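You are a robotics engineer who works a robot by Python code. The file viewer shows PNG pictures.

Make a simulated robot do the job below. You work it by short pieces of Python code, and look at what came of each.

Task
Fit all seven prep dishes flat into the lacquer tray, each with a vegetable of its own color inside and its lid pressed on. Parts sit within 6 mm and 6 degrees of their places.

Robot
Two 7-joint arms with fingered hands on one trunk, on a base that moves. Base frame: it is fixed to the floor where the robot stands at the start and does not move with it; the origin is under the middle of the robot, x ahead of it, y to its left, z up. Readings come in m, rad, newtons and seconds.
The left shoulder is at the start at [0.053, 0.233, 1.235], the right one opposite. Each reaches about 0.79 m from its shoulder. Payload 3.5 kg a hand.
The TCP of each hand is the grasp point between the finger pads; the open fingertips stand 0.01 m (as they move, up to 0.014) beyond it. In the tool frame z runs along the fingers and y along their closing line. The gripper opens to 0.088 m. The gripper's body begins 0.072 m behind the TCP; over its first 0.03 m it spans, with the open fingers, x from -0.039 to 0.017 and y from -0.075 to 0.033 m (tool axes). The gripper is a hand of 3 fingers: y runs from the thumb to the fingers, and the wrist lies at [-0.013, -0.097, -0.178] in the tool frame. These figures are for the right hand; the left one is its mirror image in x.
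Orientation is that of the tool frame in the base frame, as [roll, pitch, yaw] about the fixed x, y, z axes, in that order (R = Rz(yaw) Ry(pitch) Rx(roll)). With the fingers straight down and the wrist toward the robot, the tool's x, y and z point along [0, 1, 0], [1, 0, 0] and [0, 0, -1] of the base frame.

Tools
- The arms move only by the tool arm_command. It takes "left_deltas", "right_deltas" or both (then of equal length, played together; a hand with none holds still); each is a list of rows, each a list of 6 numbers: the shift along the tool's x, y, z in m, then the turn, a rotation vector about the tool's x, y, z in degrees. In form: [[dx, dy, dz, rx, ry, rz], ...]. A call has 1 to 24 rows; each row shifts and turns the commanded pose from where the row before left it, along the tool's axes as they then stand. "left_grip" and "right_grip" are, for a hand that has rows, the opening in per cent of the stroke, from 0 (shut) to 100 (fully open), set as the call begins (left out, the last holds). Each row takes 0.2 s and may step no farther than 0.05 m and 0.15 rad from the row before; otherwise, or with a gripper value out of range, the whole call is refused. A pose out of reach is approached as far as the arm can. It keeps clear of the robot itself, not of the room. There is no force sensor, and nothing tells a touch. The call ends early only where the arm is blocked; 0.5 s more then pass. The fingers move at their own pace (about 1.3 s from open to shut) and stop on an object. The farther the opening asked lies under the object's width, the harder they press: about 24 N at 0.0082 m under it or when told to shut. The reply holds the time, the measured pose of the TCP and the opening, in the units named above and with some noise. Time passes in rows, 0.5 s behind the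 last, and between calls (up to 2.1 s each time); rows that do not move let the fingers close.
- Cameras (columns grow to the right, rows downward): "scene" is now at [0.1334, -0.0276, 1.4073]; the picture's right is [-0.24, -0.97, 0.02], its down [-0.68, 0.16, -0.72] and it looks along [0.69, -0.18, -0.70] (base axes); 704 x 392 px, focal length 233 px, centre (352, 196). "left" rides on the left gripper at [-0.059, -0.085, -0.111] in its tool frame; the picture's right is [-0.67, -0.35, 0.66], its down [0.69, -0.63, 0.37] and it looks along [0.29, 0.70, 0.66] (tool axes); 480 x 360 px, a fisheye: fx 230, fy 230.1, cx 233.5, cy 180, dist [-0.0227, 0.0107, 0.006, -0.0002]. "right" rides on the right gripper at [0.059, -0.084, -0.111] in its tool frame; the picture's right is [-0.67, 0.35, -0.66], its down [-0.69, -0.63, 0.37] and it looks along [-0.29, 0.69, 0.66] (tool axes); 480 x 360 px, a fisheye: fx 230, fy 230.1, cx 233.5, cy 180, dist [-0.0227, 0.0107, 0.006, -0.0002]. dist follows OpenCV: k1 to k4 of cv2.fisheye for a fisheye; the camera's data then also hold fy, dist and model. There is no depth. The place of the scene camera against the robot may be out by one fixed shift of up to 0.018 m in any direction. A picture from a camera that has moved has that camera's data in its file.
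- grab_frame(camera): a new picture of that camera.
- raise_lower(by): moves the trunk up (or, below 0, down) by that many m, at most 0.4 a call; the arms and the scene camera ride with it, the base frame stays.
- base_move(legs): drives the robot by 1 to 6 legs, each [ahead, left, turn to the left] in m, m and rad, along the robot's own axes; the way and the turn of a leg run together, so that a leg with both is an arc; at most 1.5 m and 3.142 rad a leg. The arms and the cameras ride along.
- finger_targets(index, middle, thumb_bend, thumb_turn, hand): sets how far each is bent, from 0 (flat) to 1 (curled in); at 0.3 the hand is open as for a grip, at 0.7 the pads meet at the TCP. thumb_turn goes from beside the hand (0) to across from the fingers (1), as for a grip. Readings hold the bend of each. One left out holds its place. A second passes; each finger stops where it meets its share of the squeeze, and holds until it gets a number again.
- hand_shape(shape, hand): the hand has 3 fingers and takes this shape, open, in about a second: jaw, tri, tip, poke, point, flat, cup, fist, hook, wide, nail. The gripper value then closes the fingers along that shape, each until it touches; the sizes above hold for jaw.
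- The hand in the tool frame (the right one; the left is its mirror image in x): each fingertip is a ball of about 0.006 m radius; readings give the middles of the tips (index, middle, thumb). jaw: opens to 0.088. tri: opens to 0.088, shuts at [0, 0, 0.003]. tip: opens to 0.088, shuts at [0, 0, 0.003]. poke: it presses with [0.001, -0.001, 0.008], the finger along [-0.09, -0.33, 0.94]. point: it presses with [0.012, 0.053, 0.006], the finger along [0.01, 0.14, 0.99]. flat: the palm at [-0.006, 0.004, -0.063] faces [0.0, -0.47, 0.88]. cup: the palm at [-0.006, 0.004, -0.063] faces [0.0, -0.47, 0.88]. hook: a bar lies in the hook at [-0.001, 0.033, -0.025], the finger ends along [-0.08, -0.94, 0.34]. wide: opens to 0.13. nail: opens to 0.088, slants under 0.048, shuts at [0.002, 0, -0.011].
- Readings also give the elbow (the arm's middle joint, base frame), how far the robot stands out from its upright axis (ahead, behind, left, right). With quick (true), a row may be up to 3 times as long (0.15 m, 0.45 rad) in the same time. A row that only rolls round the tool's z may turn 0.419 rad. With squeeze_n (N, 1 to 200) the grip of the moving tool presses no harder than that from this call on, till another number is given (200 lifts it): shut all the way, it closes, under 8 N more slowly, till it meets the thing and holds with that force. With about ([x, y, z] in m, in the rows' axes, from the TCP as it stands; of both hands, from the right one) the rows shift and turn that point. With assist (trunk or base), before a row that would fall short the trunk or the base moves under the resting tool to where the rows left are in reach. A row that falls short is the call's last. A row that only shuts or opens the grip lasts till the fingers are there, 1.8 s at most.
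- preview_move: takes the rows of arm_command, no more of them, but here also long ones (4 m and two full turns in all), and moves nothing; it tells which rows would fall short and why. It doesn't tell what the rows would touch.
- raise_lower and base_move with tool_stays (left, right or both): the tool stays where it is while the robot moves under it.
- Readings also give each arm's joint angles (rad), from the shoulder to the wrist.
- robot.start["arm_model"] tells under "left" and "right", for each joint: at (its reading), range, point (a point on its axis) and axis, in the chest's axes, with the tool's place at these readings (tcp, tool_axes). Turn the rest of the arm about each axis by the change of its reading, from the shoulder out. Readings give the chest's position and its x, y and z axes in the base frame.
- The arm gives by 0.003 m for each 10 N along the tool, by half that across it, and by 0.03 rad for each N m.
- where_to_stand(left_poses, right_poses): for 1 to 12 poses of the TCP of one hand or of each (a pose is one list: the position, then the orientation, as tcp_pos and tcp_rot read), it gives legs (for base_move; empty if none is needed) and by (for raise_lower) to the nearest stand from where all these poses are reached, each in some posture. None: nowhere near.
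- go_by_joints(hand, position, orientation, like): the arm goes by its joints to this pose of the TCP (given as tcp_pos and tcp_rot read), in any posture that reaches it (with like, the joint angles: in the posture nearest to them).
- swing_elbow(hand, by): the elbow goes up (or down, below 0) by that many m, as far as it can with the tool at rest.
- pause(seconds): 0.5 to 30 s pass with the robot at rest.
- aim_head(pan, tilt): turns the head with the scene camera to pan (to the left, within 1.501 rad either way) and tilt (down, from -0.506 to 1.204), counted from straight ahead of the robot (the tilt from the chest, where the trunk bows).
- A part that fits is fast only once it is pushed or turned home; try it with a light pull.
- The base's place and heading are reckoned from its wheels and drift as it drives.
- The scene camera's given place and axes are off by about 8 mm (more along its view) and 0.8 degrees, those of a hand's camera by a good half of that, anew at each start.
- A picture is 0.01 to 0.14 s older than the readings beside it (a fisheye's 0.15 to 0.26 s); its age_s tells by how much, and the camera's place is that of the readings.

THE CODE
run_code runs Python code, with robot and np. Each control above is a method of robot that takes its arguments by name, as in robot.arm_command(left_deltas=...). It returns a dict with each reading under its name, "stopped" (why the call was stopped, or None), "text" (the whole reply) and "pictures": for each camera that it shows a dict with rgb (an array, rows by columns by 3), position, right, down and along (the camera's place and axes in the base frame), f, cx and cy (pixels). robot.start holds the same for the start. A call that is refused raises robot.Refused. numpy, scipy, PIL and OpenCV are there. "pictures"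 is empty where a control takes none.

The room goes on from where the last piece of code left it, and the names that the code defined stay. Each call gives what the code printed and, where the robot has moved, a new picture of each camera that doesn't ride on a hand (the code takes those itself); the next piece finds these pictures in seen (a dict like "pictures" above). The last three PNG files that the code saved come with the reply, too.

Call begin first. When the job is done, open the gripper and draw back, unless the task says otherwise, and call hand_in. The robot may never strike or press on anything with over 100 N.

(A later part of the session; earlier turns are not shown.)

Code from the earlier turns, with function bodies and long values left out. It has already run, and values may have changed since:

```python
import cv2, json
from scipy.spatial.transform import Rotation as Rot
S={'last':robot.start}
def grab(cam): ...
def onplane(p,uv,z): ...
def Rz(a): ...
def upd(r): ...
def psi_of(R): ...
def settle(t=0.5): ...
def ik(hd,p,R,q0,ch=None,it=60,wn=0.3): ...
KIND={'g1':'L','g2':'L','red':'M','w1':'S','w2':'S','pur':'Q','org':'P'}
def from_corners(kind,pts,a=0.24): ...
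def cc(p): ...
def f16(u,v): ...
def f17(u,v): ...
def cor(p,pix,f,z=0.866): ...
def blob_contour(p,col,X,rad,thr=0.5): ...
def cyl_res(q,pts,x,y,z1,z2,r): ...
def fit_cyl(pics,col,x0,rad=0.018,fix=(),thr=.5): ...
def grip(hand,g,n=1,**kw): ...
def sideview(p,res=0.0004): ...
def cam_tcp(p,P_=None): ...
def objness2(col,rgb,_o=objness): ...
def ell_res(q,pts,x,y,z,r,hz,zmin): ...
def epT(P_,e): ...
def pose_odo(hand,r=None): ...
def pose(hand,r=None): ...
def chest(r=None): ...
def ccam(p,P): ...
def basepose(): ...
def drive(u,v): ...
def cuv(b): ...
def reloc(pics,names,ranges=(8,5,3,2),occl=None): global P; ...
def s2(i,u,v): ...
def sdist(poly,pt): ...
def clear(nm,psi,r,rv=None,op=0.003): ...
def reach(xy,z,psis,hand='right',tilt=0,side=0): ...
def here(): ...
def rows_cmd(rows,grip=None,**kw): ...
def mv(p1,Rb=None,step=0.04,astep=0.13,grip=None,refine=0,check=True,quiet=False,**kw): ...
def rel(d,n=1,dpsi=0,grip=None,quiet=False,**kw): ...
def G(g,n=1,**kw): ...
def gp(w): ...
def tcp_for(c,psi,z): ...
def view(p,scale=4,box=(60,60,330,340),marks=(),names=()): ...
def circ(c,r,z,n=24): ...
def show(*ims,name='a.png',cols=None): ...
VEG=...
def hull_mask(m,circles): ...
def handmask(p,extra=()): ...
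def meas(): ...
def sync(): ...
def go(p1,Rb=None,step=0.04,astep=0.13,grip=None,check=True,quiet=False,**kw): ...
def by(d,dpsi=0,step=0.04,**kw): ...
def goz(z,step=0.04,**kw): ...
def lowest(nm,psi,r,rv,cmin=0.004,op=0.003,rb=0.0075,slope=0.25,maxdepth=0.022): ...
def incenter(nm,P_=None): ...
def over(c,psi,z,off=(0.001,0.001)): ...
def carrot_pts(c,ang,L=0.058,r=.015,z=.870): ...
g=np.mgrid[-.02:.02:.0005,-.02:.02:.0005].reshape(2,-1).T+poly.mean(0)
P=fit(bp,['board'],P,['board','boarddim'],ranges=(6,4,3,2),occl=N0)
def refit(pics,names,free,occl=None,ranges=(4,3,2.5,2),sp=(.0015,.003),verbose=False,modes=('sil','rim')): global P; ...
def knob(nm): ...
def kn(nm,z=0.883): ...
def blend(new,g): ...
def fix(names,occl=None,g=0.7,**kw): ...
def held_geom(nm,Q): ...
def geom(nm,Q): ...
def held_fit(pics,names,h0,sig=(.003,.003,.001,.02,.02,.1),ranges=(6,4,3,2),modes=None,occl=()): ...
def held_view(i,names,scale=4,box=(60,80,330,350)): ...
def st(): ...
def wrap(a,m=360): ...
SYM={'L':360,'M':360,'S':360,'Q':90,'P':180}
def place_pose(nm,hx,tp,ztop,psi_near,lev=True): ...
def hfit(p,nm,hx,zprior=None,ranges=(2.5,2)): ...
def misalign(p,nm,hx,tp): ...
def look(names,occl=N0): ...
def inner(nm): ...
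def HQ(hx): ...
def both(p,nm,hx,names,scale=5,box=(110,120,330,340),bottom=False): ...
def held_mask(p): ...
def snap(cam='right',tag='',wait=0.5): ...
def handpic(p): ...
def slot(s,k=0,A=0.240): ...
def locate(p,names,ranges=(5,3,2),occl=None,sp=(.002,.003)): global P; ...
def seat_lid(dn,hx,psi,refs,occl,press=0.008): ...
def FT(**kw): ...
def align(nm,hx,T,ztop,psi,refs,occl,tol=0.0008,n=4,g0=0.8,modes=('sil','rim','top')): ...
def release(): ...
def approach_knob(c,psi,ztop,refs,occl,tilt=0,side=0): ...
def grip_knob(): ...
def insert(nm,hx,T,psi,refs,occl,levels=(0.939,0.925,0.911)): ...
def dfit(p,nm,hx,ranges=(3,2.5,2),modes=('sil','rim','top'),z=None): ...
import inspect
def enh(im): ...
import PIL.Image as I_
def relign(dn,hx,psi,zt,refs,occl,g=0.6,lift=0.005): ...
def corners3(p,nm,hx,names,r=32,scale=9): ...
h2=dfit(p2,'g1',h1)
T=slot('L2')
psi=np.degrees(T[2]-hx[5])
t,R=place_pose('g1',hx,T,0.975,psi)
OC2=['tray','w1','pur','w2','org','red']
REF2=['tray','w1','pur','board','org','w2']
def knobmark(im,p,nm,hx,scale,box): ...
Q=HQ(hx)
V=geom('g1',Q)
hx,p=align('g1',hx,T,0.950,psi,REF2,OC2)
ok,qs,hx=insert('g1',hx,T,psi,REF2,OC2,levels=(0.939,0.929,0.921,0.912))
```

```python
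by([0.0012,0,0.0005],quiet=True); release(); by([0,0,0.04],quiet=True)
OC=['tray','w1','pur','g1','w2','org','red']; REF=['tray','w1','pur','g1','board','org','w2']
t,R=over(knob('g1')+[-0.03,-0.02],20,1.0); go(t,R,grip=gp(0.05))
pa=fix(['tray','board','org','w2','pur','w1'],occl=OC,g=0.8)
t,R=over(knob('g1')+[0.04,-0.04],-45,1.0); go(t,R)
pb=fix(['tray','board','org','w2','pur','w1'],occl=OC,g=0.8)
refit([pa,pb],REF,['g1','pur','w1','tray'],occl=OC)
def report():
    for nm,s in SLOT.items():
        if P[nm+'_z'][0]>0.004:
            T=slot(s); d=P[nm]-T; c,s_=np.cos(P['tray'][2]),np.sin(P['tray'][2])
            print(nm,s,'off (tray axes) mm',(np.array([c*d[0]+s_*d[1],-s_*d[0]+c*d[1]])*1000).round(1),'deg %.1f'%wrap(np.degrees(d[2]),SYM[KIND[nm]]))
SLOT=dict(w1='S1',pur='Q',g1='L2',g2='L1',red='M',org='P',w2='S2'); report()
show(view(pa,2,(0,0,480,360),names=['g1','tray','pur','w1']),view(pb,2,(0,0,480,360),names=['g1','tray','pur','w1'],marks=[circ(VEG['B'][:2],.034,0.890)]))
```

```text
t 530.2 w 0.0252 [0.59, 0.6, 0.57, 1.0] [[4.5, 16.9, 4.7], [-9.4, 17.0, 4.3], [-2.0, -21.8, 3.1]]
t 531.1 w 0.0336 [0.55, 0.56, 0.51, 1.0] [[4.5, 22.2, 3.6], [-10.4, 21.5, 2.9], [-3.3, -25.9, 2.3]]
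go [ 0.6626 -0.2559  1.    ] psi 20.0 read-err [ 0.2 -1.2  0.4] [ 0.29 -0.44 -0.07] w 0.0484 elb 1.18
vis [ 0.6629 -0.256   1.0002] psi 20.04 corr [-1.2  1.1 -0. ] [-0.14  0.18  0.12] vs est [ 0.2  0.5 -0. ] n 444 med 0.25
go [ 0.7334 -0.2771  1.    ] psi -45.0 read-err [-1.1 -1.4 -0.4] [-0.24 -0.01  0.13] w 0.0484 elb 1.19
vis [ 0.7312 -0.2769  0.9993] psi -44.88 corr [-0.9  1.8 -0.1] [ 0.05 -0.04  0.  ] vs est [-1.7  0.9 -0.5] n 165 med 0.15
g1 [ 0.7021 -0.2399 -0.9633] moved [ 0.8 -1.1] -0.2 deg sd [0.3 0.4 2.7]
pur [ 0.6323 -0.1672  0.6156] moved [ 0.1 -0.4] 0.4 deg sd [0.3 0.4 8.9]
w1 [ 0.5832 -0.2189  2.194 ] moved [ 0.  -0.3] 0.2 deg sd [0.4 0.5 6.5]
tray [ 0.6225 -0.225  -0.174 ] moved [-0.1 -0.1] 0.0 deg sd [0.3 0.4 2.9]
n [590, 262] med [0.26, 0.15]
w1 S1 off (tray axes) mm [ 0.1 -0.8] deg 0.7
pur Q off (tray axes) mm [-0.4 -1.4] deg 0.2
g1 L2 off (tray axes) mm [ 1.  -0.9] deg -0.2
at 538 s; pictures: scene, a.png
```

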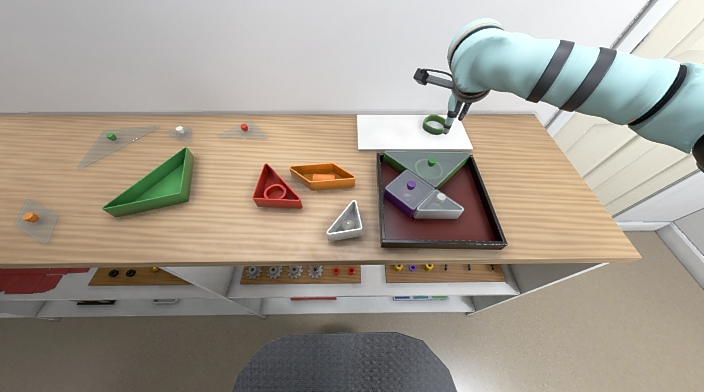

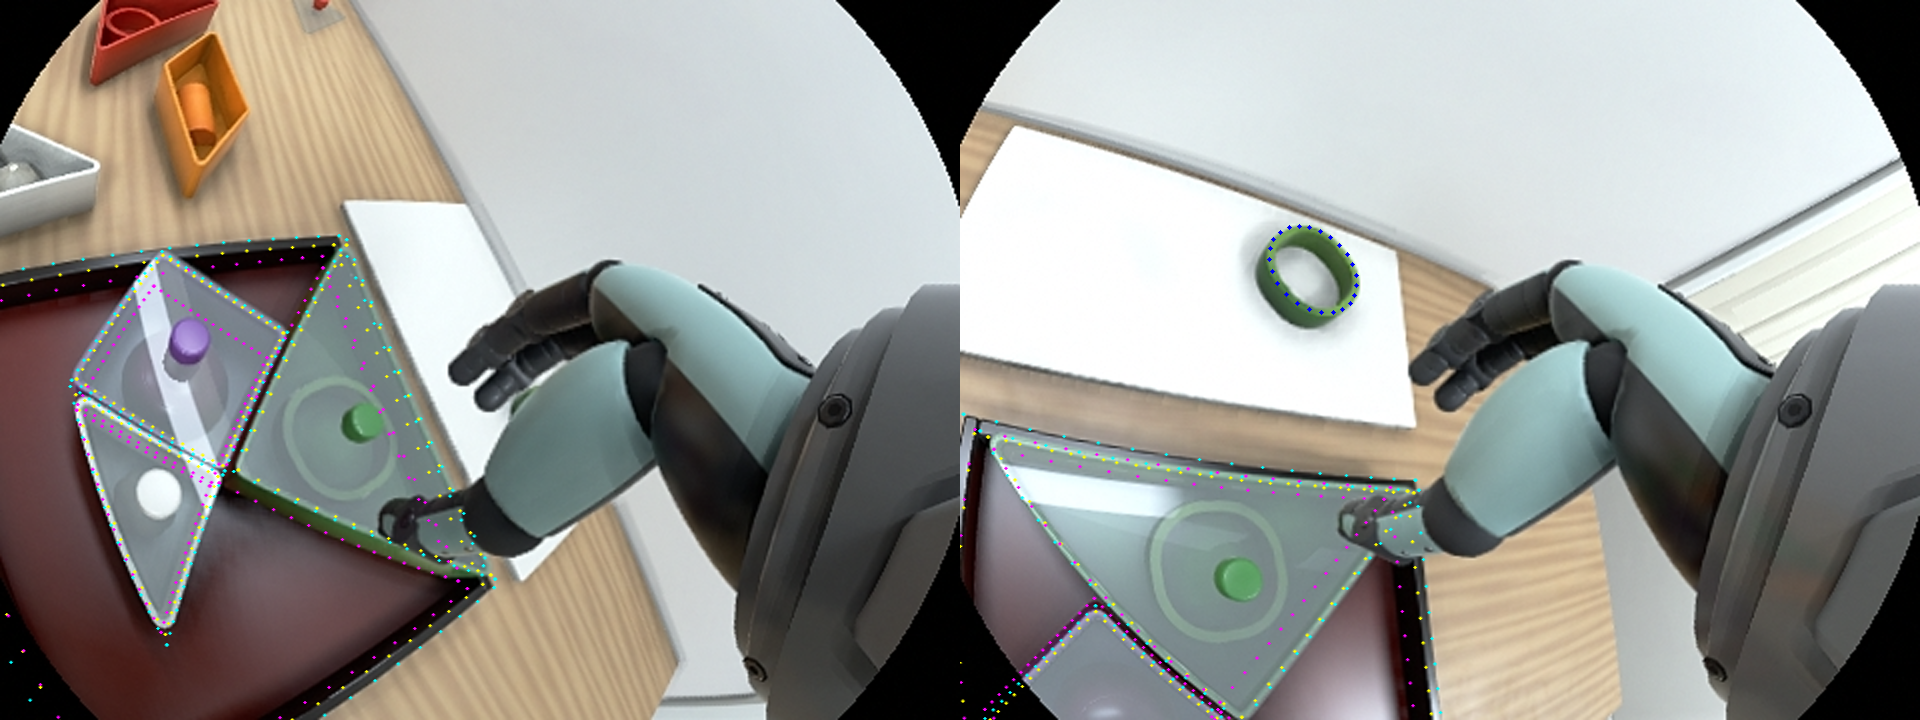

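```python
import types
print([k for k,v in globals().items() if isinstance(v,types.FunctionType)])
print(VEG)
print(reach(VEG['B'][:2],0.8835,[-60,-45,-30,0,45]),'|',reach(VEG['B'][:2],0.96,[-60,-45,-30,0,45]))
r=S['last']; print({k:r[k] for k in r if k not in('text','pictures')})
```

```text
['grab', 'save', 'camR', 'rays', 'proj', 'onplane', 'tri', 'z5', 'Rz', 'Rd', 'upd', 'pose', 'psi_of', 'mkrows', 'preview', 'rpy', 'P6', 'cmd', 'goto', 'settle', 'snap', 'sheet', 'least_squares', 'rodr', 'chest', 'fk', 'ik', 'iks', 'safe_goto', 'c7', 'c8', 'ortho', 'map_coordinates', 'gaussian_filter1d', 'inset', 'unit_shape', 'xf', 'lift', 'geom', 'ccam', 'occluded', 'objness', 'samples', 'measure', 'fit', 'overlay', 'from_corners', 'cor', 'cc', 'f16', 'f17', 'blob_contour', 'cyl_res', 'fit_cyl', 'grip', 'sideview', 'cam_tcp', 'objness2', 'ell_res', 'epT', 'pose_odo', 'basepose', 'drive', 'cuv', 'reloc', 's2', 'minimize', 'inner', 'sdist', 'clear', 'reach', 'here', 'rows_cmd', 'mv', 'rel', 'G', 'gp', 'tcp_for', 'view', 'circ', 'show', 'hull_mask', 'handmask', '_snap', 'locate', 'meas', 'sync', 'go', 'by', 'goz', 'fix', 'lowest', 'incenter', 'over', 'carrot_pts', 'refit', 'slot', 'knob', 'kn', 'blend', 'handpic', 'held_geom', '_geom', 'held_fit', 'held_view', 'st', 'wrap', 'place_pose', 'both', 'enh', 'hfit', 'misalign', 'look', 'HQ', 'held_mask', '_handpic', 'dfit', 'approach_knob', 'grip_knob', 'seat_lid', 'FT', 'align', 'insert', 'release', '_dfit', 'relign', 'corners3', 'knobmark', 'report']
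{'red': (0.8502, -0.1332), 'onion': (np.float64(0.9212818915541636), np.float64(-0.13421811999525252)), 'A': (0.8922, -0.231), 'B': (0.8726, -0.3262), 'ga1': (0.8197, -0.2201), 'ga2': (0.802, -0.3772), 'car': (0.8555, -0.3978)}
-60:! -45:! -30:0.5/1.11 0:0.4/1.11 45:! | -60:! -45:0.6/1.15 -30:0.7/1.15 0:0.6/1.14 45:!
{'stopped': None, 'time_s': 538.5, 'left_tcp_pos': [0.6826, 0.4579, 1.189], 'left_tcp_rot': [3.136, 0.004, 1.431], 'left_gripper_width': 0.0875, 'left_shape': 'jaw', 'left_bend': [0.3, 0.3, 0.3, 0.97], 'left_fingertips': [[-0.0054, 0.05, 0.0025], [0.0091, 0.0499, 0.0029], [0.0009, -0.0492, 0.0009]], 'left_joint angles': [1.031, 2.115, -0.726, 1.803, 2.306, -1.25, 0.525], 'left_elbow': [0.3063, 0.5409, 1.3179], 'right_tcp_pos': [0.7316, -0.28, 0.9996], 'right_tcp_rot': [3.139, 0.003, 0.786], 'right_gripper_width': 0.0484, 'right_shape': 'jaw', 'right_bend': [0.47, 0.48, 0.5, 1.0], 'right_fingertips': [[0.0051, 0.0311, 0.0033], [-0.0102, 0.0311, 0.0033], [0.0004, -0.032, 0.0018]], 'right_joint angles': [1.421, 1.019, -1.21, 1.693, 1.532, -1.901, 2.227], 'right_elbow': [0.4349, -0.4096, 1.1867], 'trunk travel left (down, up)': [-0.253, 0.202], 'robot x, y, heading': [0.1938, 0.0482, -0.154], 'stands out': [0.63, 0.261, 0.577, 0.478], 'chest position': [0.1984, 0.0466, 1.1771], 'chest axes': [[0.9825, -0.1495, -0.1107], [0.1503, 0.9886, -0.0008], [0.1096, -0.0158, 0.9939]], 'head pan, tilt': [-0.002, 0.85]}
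at 538 s; pictures: none, as the robot has not moved
```

```python
goz(1.03,quiet=True)
r=upd(robot.raise_lower(by=-0.07,tool_stays='right')); sync(); print(r['chest position'],r['right_tcp_pos'],r['left_tcp_pos'],r['right_elbow'])
print(reach(VEG['B'][:2],0.8835,[-60,-45,-30,0,45]),'|',reach(VEG['B'][:2],0.96,[-60,-45,-30,0,45]))
cB=np.array(VEG['B'])
go(*over(cB,-45,0.96),grip=gp(0.082)); REFB=['tray','g1','board','pur']
p=fix(REFB,occl=OC,g=0.8)
go(*over(cB,-45,0.925),quiet=True); p2=fix(REFB,occl=OC,g=0.6)
show(view(p,3,(40,40,340,360),names=['board','tray'],marks=[circ(cB,.0345,0.890),circ(cB,.0345,0.868)]),view(p2,3,(40,40,340,360),names=['board','tray'],marks=[circ(cB,.0345,0.890),circ(cB,.0345,0.868)]))
```

```text
[0.2209, 0.0427, 1.106] [0.7315, -0.279, 1.0314] [0.6816, 0.4595, 1.119] [0.4493, -0.4168, 1.1743]
-60:0.7/1.07 -45:0.9/1.07 -30:1.0/1.06 0:0.9/1.05 45:! | -60:0.7/1.11 -45:0.9/1.10 -30:1.0/1.10 0:0.9/1.09 45:!
go [ 0.874  -0.3262  0.96  ] psi -45.0 read-err [0.3 0.5 0.8] [0.26 0.33 0.07] w 0.08 elb 1.11
vis [ 0.8728 -0.324   0.9609] psi -44.93 corr [-1.6  1.   1.4] [ 0.06  0.03 -0.1 ] vs est [-1.4  2.   0.5] n 67 med 0.08
vis [ 0.8732 -0.3248  0.9231] psi -45.00 corr [0.  1.1 0.5] [ 0.03 -0.01  0.  ] vs est [-0.8  1.4 -1.9] n 48 med 0.06
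at 544 s; pictures: scene, a.png
```

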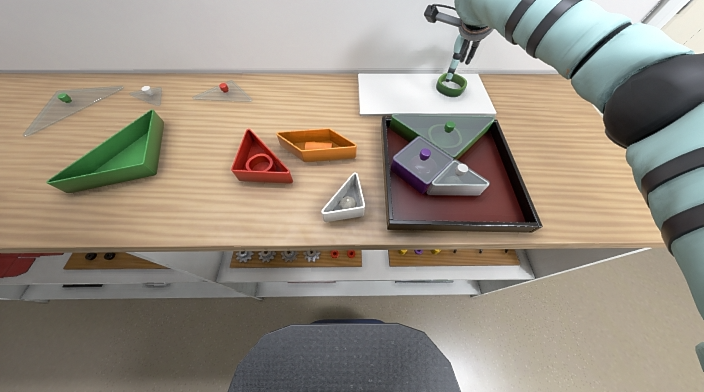

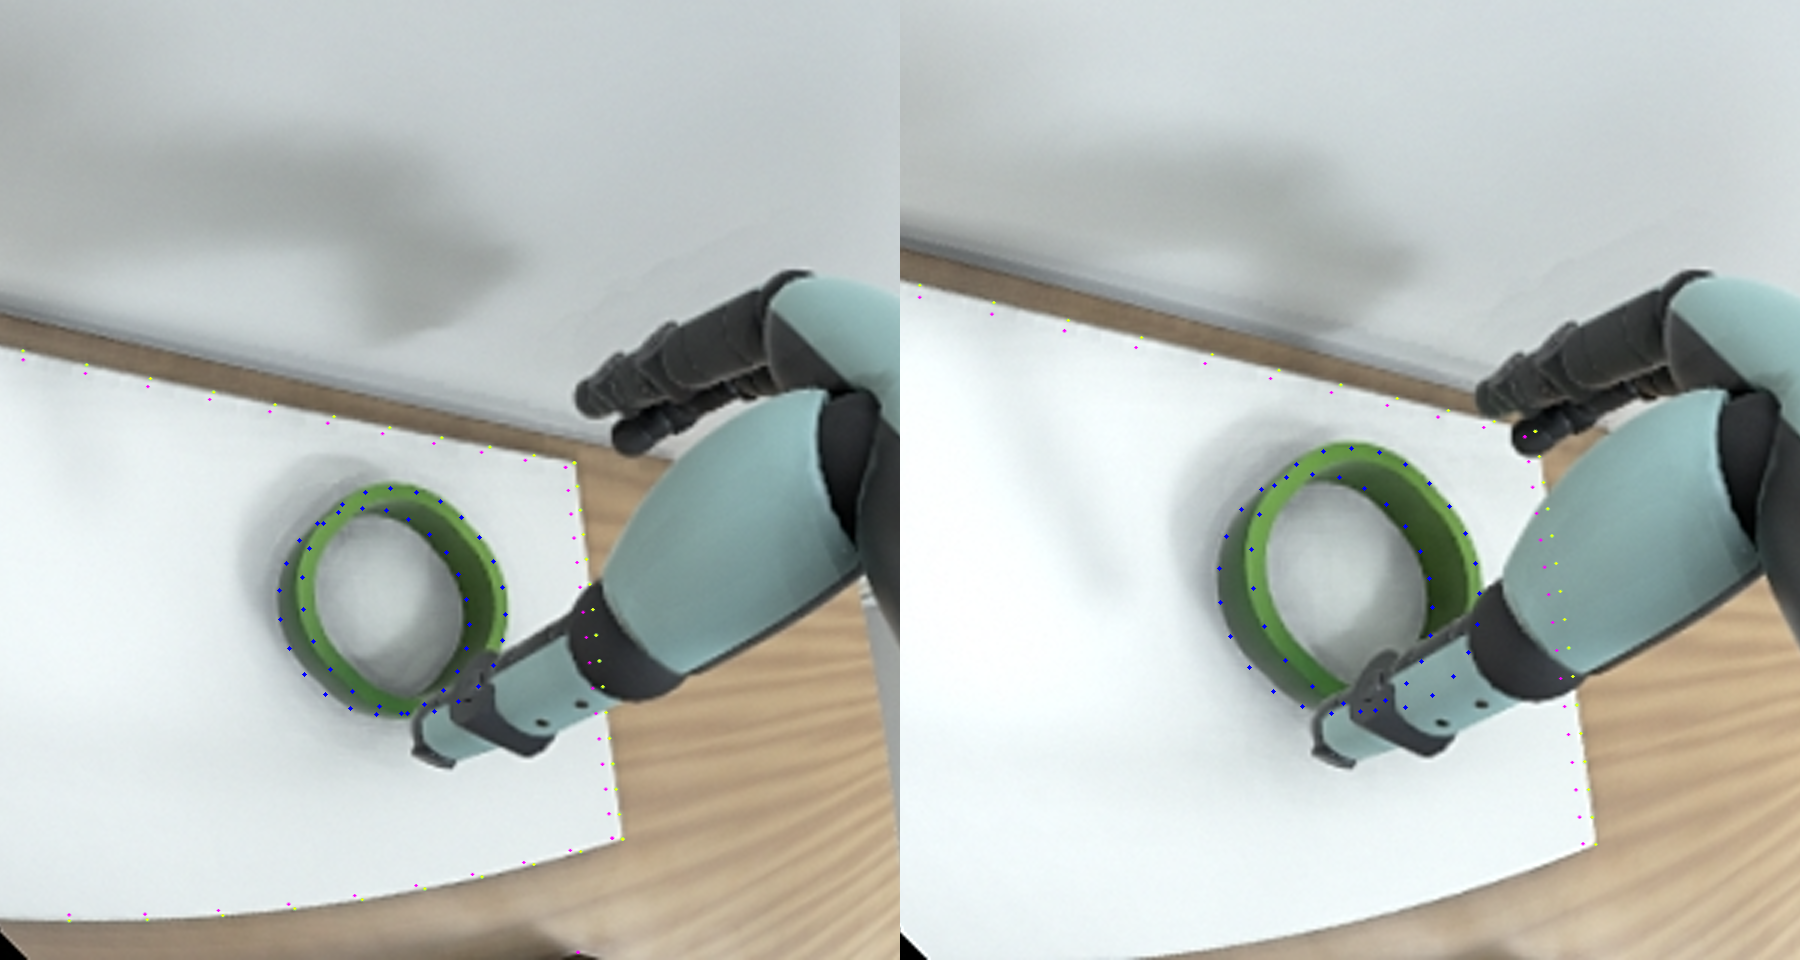

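```python
cB=cB+[0.0005,0.0003]
go(*over(cB,-45,0.903),step=0.008,quiet=True); p=fix(REFB,occl=OC,g=0.5)
go(*over(cB,-45,0.8835),step=0.006,quiet=True); p1=snap()
G(0,1,squeeze_n=8); settle(0.5); st(); p2=snap()
by([0,0,0.012],step=0.004,quiet=True); goz(0.95,step=0.012,quiet=True); S['extra']=[([0,0,0.004],0.04)]; p3=snap(); st()
t,R=cam_tcp(p3); t1,R1=cam_tcp(p1)
show(*[view(q,2,(60,80,360,360)) for q in (p1,p2,p3)])
```

```text
vis [ 0.8749 -0.3265  0.9029] psi -44.98 corr [-0.4  1.2 -0.5] [ 0.05 -0.01 -0.03] vs est [ 0.4 -0.6 -0.1] n 42 med 0.05
grip 0 w 0.0666 [0.39, 0.39, 0.41, 0.99] [[0.0065, 0.0401, 0.0035], [-0.0092, 0.0399, 0.0027], [0.0001, -0.0373, 0.0028]]
t 549.8 w 0.0666 [0.39, 0.39, 0.41, 0.99] [[6.5, 40.1, 3.5], [-9.2, 39.9, 2.7], [-0.6, -37.2, 3.5]]
t 553.2 w 0.067 [0.39, 0.39, 0.41, 0.99] [[6.5, 40.1, 3.5], [-9.2, 39.9, 2.7], [-0.6, -37.2, 3.5]]
at 553 s; pictures: scene, a.png
```

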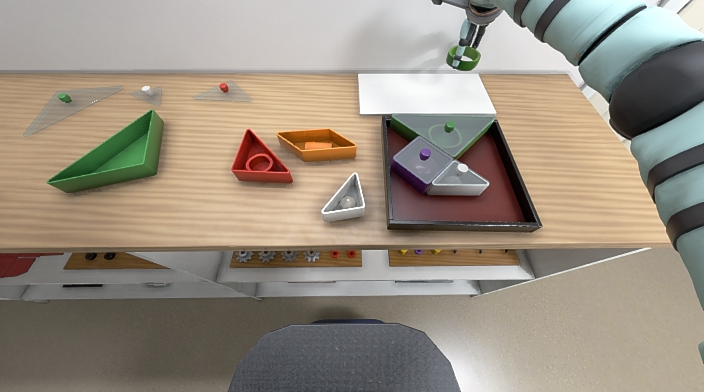

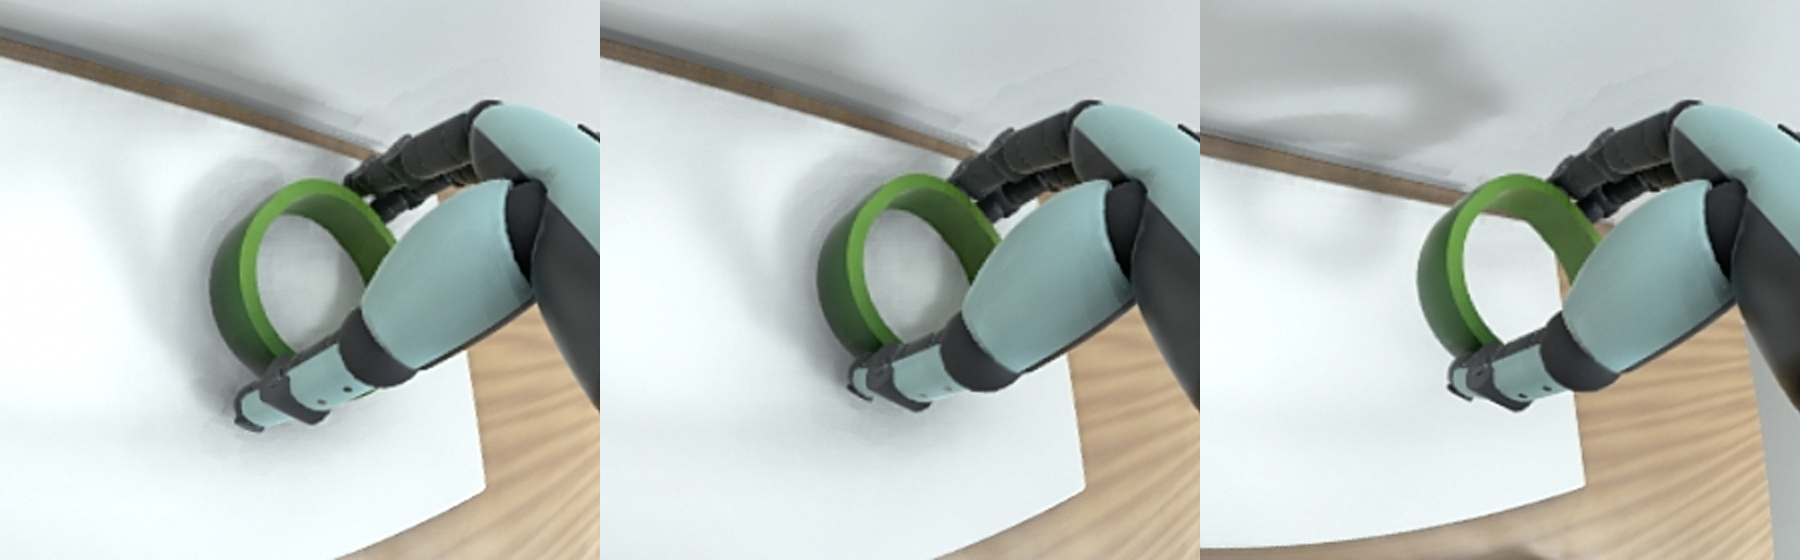

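```python
go(*over([0.78,-0.22],-30,1.03),step=0.02,astep=0.08); st()
r=upd(robot.aim_head(pan=0.9,tilt=0.75)); a=grab('scene') if False else None
pL=robot.grab_frame(camera='scene')['pictures']['scene']
r=upd(robot.aim_head(pan=1.35,tilt=0.8)); pL2=robot.grab_frame(camera='scene')['pictures']['scene']
I_.fromarray(np.vstack([cv2.resize(q['rgb'],None,fx=2,fy=2,interpolation=cv2.INTER_CUBIC) for q in (pL,pL2)])).save('a.png')
r=upd(robot.aim_head(pan=0,tilt=0.85)); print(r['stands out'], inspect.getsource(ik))
```

```text
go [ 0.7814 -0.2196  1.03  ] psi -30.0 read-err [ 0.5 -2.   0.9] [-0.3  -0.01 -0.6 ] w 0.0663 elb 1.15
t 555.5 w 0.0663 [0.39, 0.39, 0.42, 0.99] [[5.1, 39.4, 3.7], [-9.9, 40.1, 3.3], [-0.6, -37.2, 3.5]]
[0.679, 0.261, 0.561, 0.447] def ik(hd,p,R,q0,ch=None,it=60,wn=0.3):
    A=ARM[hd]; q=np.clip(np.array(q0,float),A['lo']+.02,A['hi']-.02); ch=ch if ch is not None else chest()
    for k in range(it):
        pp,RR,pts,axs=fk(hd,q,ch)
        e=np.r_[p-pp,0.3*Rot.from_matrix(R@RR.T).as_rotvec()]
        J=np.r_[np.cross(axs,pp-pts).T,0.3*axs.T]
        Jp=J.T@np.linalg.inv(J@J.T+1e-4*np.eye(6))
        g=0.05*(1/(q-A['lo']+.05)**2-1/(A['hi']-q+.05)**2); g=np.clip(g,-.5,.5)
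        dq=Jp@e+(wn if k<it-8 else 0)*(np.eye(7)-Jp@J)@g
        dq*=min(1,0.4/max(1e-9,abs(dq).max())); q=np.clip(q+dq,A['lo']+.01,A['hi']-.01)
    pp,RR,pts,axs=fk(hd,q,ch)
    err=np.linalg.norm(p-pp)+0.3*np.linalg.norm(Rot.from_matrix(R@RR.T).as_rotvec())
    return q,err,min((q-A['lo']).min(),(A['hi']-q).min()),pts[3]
at 560 s; pictures: scene, a.png
```

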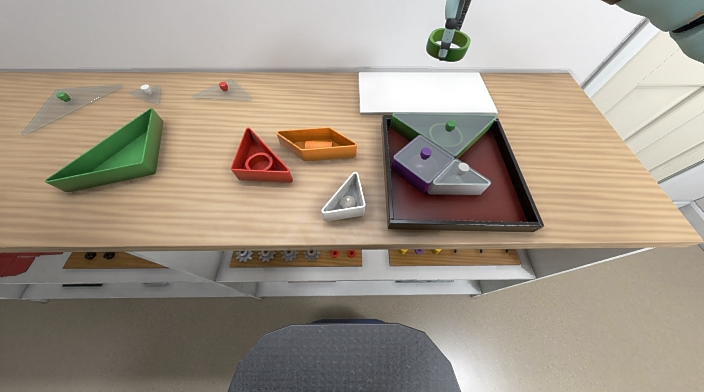

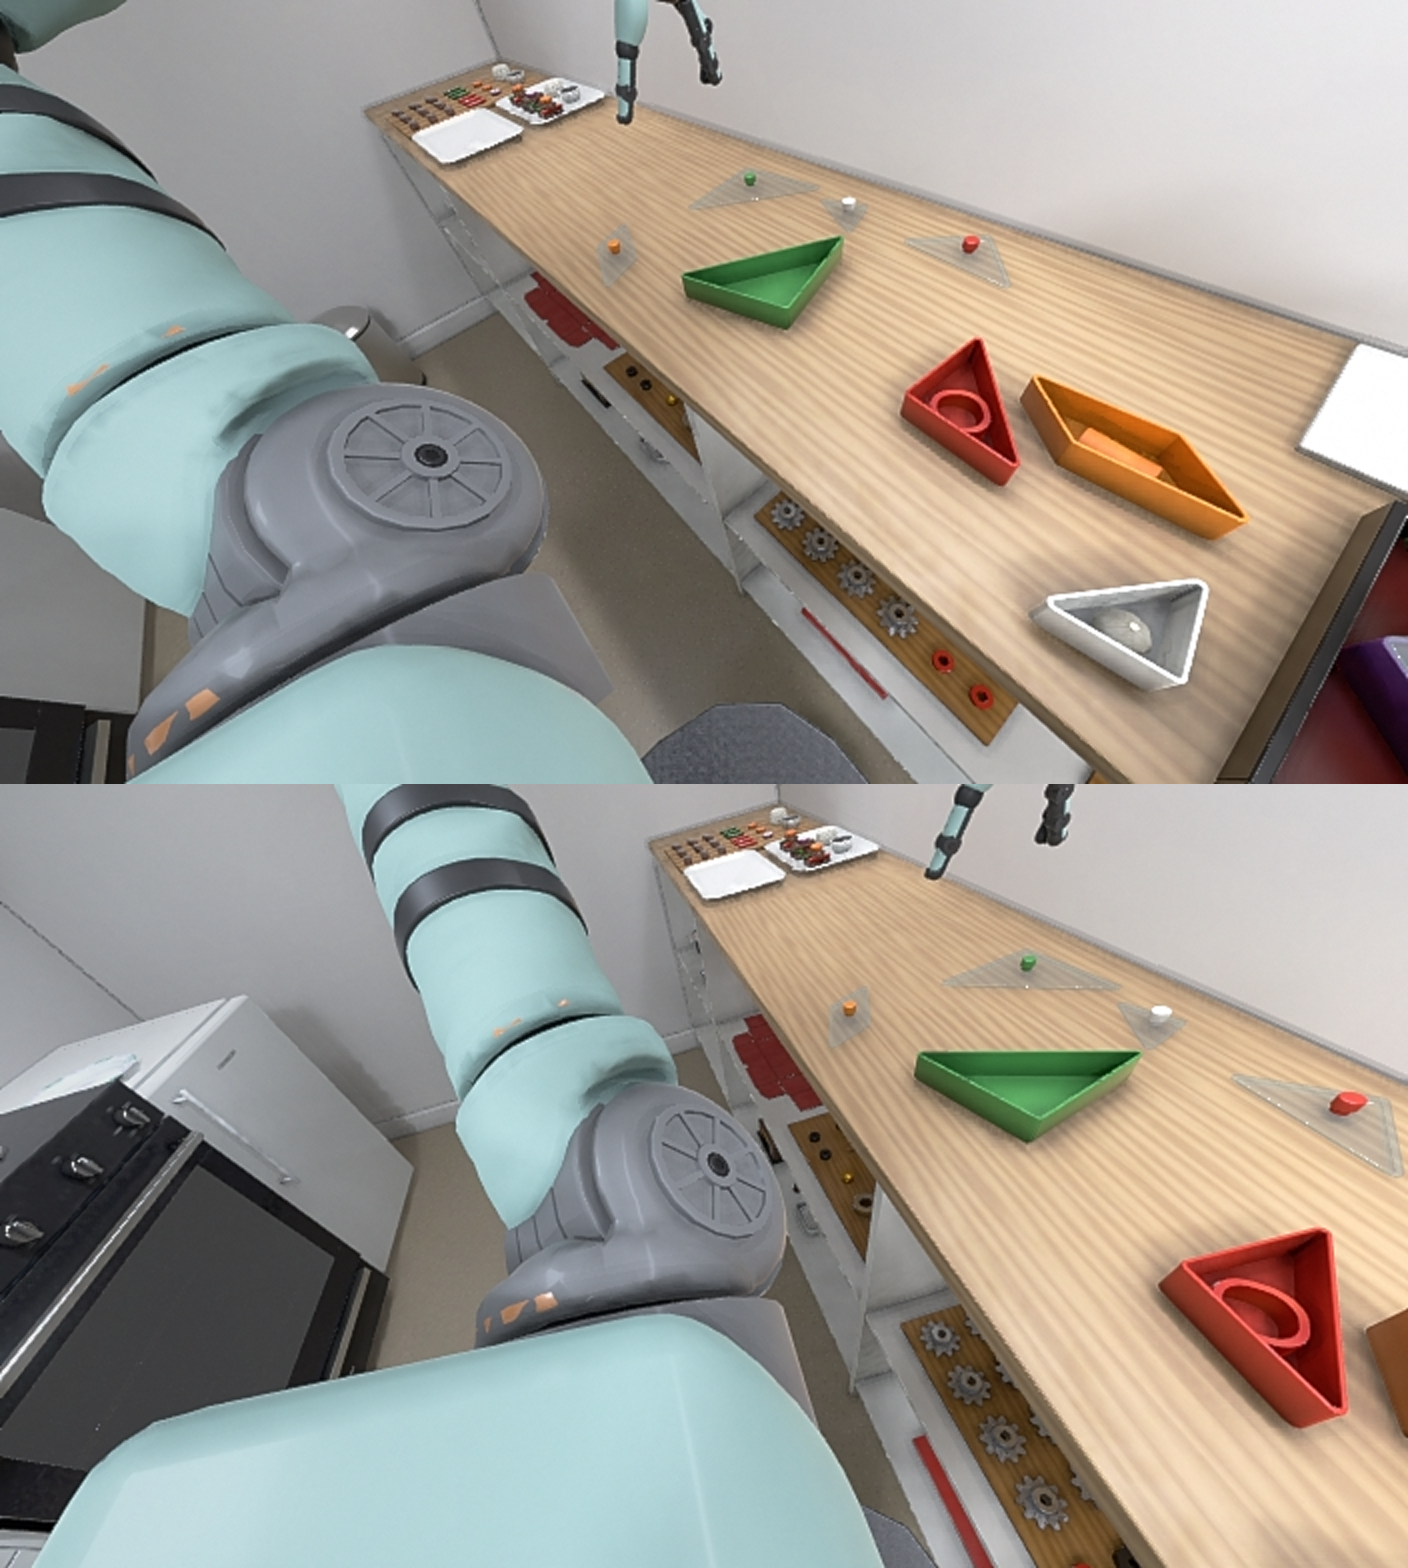

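```python
def sp(q,uv,z):
    d=np.array(q['along'])+(uv[0]-q['cx'])/q['f']*np.array(q['right'])+(uv[1]-q['cy'])/q['f']*np.array(q['down']); o=np.array(q['position']); X=o+d*(z-o[2])/d[2]; return X
for nm,q,uv,z in [('bin base',pL,(425/2,385/2),0),('bin top',pL,(350/2,322/2),0.35),('wall foot',pL,(450/2,335/2),0),('fridge corner',pL2,(415/2,(1168-784)/2),0),('stove corner',pL2,(388/2,(1275-784)/2),0),('stove near',pL2,(345/2,(1375-784)/2),0),('plate',pL,(445/2,163/2),0.87)]:
    X=sp(q,uv,z); print(nm,X.round(2),np.round(cuv(X),2))
print(cuv(basepose()))
for nm,c in dict(g2=(0.755,0.435),lr=(0.955,0.25),lw=(0.975,0.45),lg=(0.97,0.64),lo=(0.70,0.71),red=knob('red'),org=knob('org'),w2=knob('w2')).items(): print(nm,np.round(cuv(np.array(c)),3))
```

```text
bin base [0.36 1.98 0.  ] [0.43 1.94]
bin top [0.32 2.04 0.35] [0.48 2.  ]
wall foot [0.59 2.19 0.  ] [0.24 2.17]
fridge corner [-0.64  2.05  0.  ] [1.43 1.86]
stove corner [-0.71  1.47  0.  ] [1.41 1.28]
stove near [-0.81  1.13  0.  ] [1.47 0.92]
plate [0.73 1.4  0.87] [-0.02  1.42]
[0.3126 0.0032]
g2 [-0.186  0.467]
lr [-0.411  0.314]
lw [-0.401  0.514]
lg [-0.368  0.701]
lo [-0.091  0.731]
red [-0.163  0.178]
org [-0.209  0.061]
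w2 [-0.073 -0.006]
at 560 s; pictures: none, as the robot has not moved
```

```python
r=drive(0.315,0.66); sync(); print(S['est'][0],psi_of(S['est'][1])); st()
P['g2']=from_corners(KIND['g2'],[(0.716,0.382),(0.876,0.406),(0.697,0.541)]); print(P['g2'])
pa=snap()
go(*over([0.80,0.36],20,1.03),step=0.02,astep=0.08); pb=snap()
show(view(pa,2,(0,0,480,360),names=['g2','red','org']),view(pb,2,(0,0,480,360),names=['g2','red','org']))
```

```text
legs [[-0.006, 0.657, 0.0]] now [0.3171 0.6599] -0.15818564686114495 stands out [0.679, 0.261, 0.561, 0.447]
[0.8707 0.4253 1.03  ] -30.590380972660505
t 564.5 w 0.0648 [0.39, 0.39, 0.42, 0.99] [[5.0, 39.3, 4.3], [-9.9, 40.1, 3.3], [-0.1, -37.0, 3.5]]
[0.763  0.443  0.1366]
go [0.8006 0.3613 1.03  ] psi 20.0 read-err [0.4 0.3 0.5] [-0.25 -0.08 -0.22] w 0.0647 elb 1.12
at 568 s; pictures: scene, a.png
```

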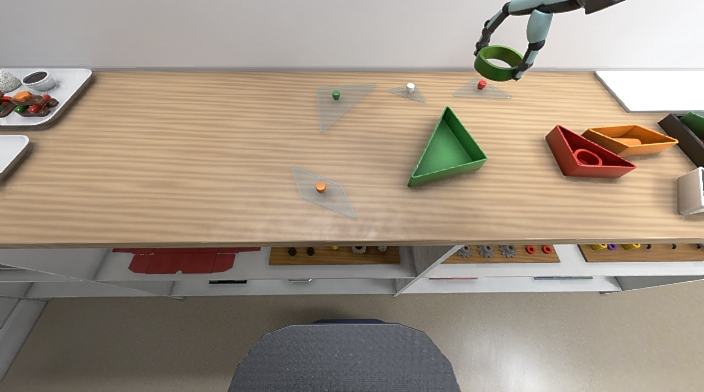

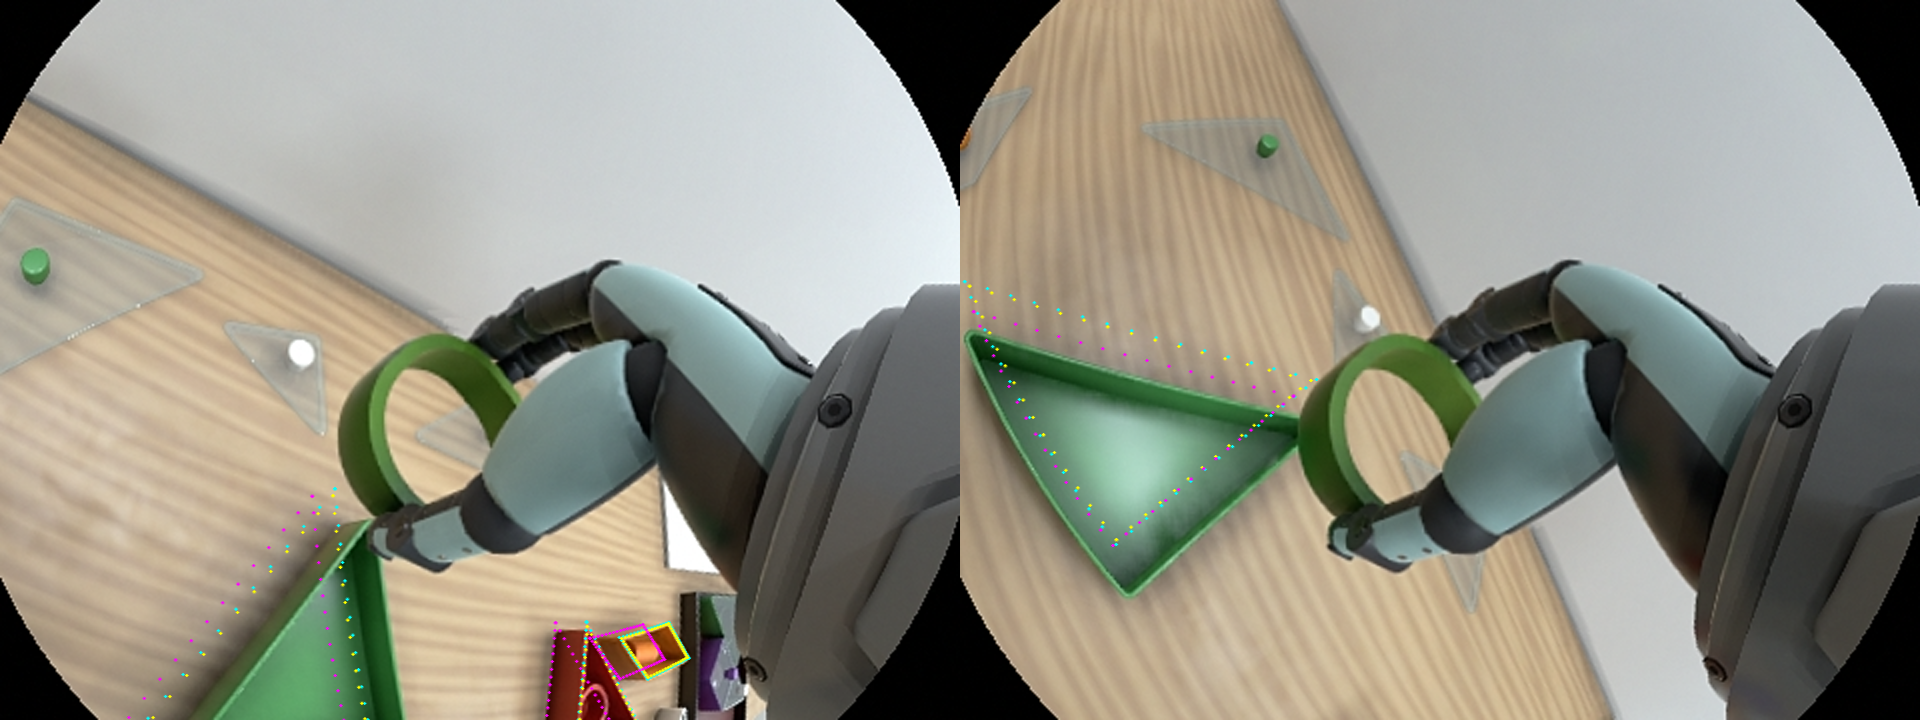

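```python
go(*over([0.80,0.24],0,1.03),step=0.02,astep=0.08); pc=snap()
go(*over([0.80,0.16],10,1.03),step=0.02,astep=0.08); pd=snap()
show(view(pc,2,(0,0,480,360),names=['g2','red','org','w2']),view(pd,2,(0,0,480,360),names=['g2','red','org','w2']))
```

```text
go [0.801 0.241 1.03 ] psi 0.0 read-err [-0.6 -0.7 -0.9] [ 0.02 -0.02  0.5 ] w 0.0646 elb 1.13
go [0.8008 0.1612 1.03  ] psi 10.0 read-err [ 2.3  0.4 -2. ] [-0.07 -0.14 -0.01] w 0.0646 elb 1.12
at 573 s; pictures: scene, a.png
```

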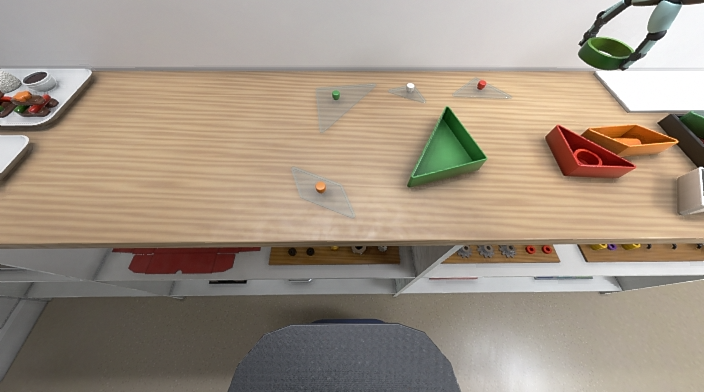

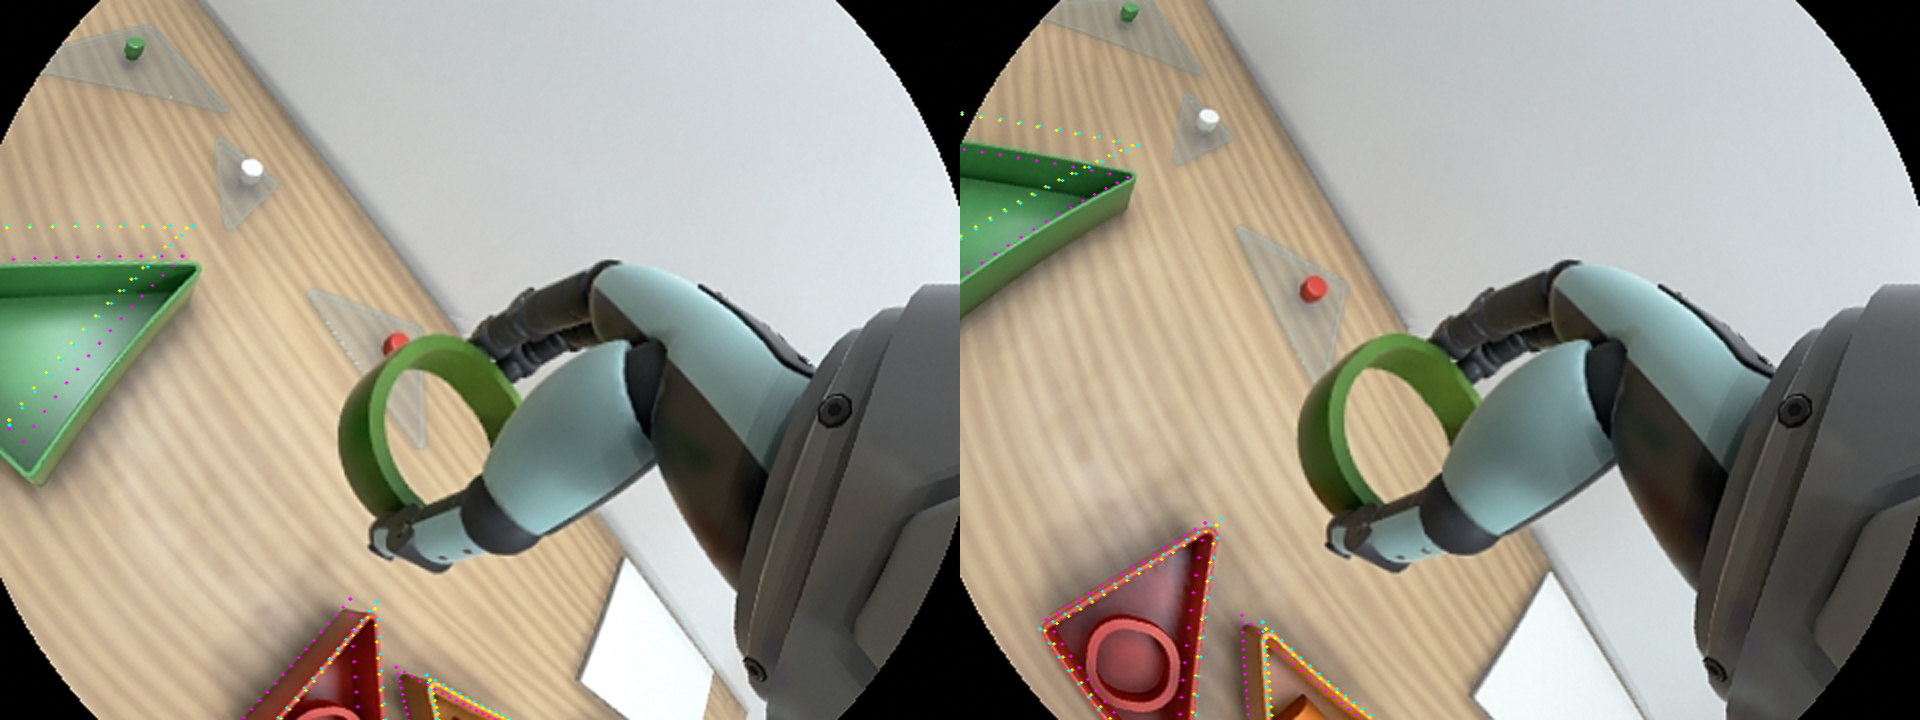

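```python
reloc([pc,pd,pa],['red','org','board'],occl=['red','org','tray','w2']); sync()
def C(p,uvs,z,sc=2,off=(0,0)): return np.array([onplane(cc(p),((u-off[0])/sc,(v-off[1])/sc),z)[:2] for u,v in uvs])
g=C(pb,[(1130,600),(1322,425),(960,328)],0.897,off=(960,0)); print(g); P['g2']=from_corners(KIND['g2'],g)
g=C(pb,[(1283,118),(1138,128),(1350,245)],0.8665,off=(960,0)); print(g); P['lid_g2']=from_corners(KIND['g2'],g)
g=C(pc,[(280,184),(217,136),(226,234)],0.8665); print(g); P['lid_w2']=from_corners(KIND['w2'],g)
g=np.vstack([C(pd,[(1348,283),(1233,222)],0.8665,off=(960,0)),C(pc,[(424,454)],0.8665)]); print(g); P['lid_red']=from_corners(KIND['red'],g)
for k in ('g2','lid_g2','lid_w2','lid_red'): print(k,P[k],knob(k))
go(*over([0.80,0.43],20,1.03),step=0.02,astep=0.08); pe=snap()
go(*over([0.72,0.58],20,1.03),step=0.02,astep=0.08); pf=snap()
L3=['g2','lid_g2','lid_w2','lid_red']
show(view(pe,2,(0,0,480,360),names=L3),view(pf,2,(0,0,480,360),names=L3))
```

```text
ep2 [0.0026 0.0008 0.0097] n [128, 188, 259] med [0.19, 0.35, 0.26]
[[[0.7055 0.3544 0.897 ]]

 [[0.8627 0.3768 0.897 ]]

 [[0.6834 0.5162 0.897 ]]]
Traceback (most recent call last):
  File "code112", line 3, in <module>
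    g=C(pb,[(1130,600),(1322,425),(960,328)],0.897,off=(960,0)); print(g); P['g2']=from_corners(KIND['g2'],g)
                                                                                   ~~~~~~~~~~~~^^^^^^^^^^^^^^
  File "code13", line 182, in from_corners
    th=np.arctan2((U[:,0]*D[:,1]-U[:,1]*D[:,0]).sum(),(U*D).sum()); return np.array([c[0],c[1],th])
                          ~^^^^^
IndexError: index 1 is out of bounds for axis 1 with size 1
at 573 s; pictures: none, as the robot has not moved
```

```python
def C(p,uvs,z,sc=2,off=(0,0)): return np.array([np.ravel(onplane(cc(p),((u-off[0])/sc,(v-off[1])/sc),z))[:2] for u,v in uvs])
g=C(pb,[(1130,600),(1322,425),(960,328)],0.897,off=(960,0)); print(g); P['g2']=from_corners(KIND['g2'],g)
g=C(pb,[(1283,118),(1138,128),(1350,245)],0.8665,off=(960,0)); print(g); P['lid_g2']=from_corners(KIND['g2'],g)
g=C(pc,[(280,184),(217,136),(226,234)],0.8665); print(g); P['lid_w2']=from_corners(KIND['w2'],g)
g=np.vstack([C(pd,[(1348,283),(1233,222)],0.8665,off=(960,0)),C(pc,[(424,454)],0.8665)]); print(g); P['lid_red']=from_corners(KIND['red'],g)
for k in ('g2','lid_g2','lid_w2','lid_red'): print(k,P[k],knob(k))
go(*over([0.80,0.43],20,1.03),step=0.02,astep=0.08); pe=snap()
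go(*over([0.72,0.58],20,1.03),step=0.02,astep=0.08); pf=snap()
L3=['g2','lid_g2','lid_w2','lid_red']
show(view(pe,2,(0,0,480,360),names=L3),view(pf,2,(0,0,480,360),names=L3))
```

```text
[[0.7055 0.3544]
 [0.8627 0.3768]
 [0.6834 0.5162]]
[[1.0147 0.6664]
 [0.8524 0.6636]
 [1.0053 0.5021]]
[[0.9909 0.4102]
 [0.9755 0.4826]
 [0.9147 0.397 ]]
[[0.9965 0.2346]
 [0.934  0.3272]
 [0.9011 0.1749]]
g2 [0.7505 0.4158 0.1315] [0.7448 0.4083]
lid_g2 [0.9575 0.6107 3.1178] [0.9643 0.6173]
lid_w2 [0.9604 0.43   1.7496] [0.9643 0.4273]
lid_red [0.9439 0.2456 2.1452] [0.9505 0.2442]
go [0.8006 0.4313 1.03  ] psi 20.0 read-err [-2.  -0.9  1. ] [0.42 0.07 0.45] w 0.0646 elb 1.12
go [0.7206 0.5813 1.03  ] psi 20.0 read-err [-0.  -0.7  1.1] [-0.08  0.18  0.32] w 0.0674 elb 1.15
at 580 s; pictures: scene, a.png
```

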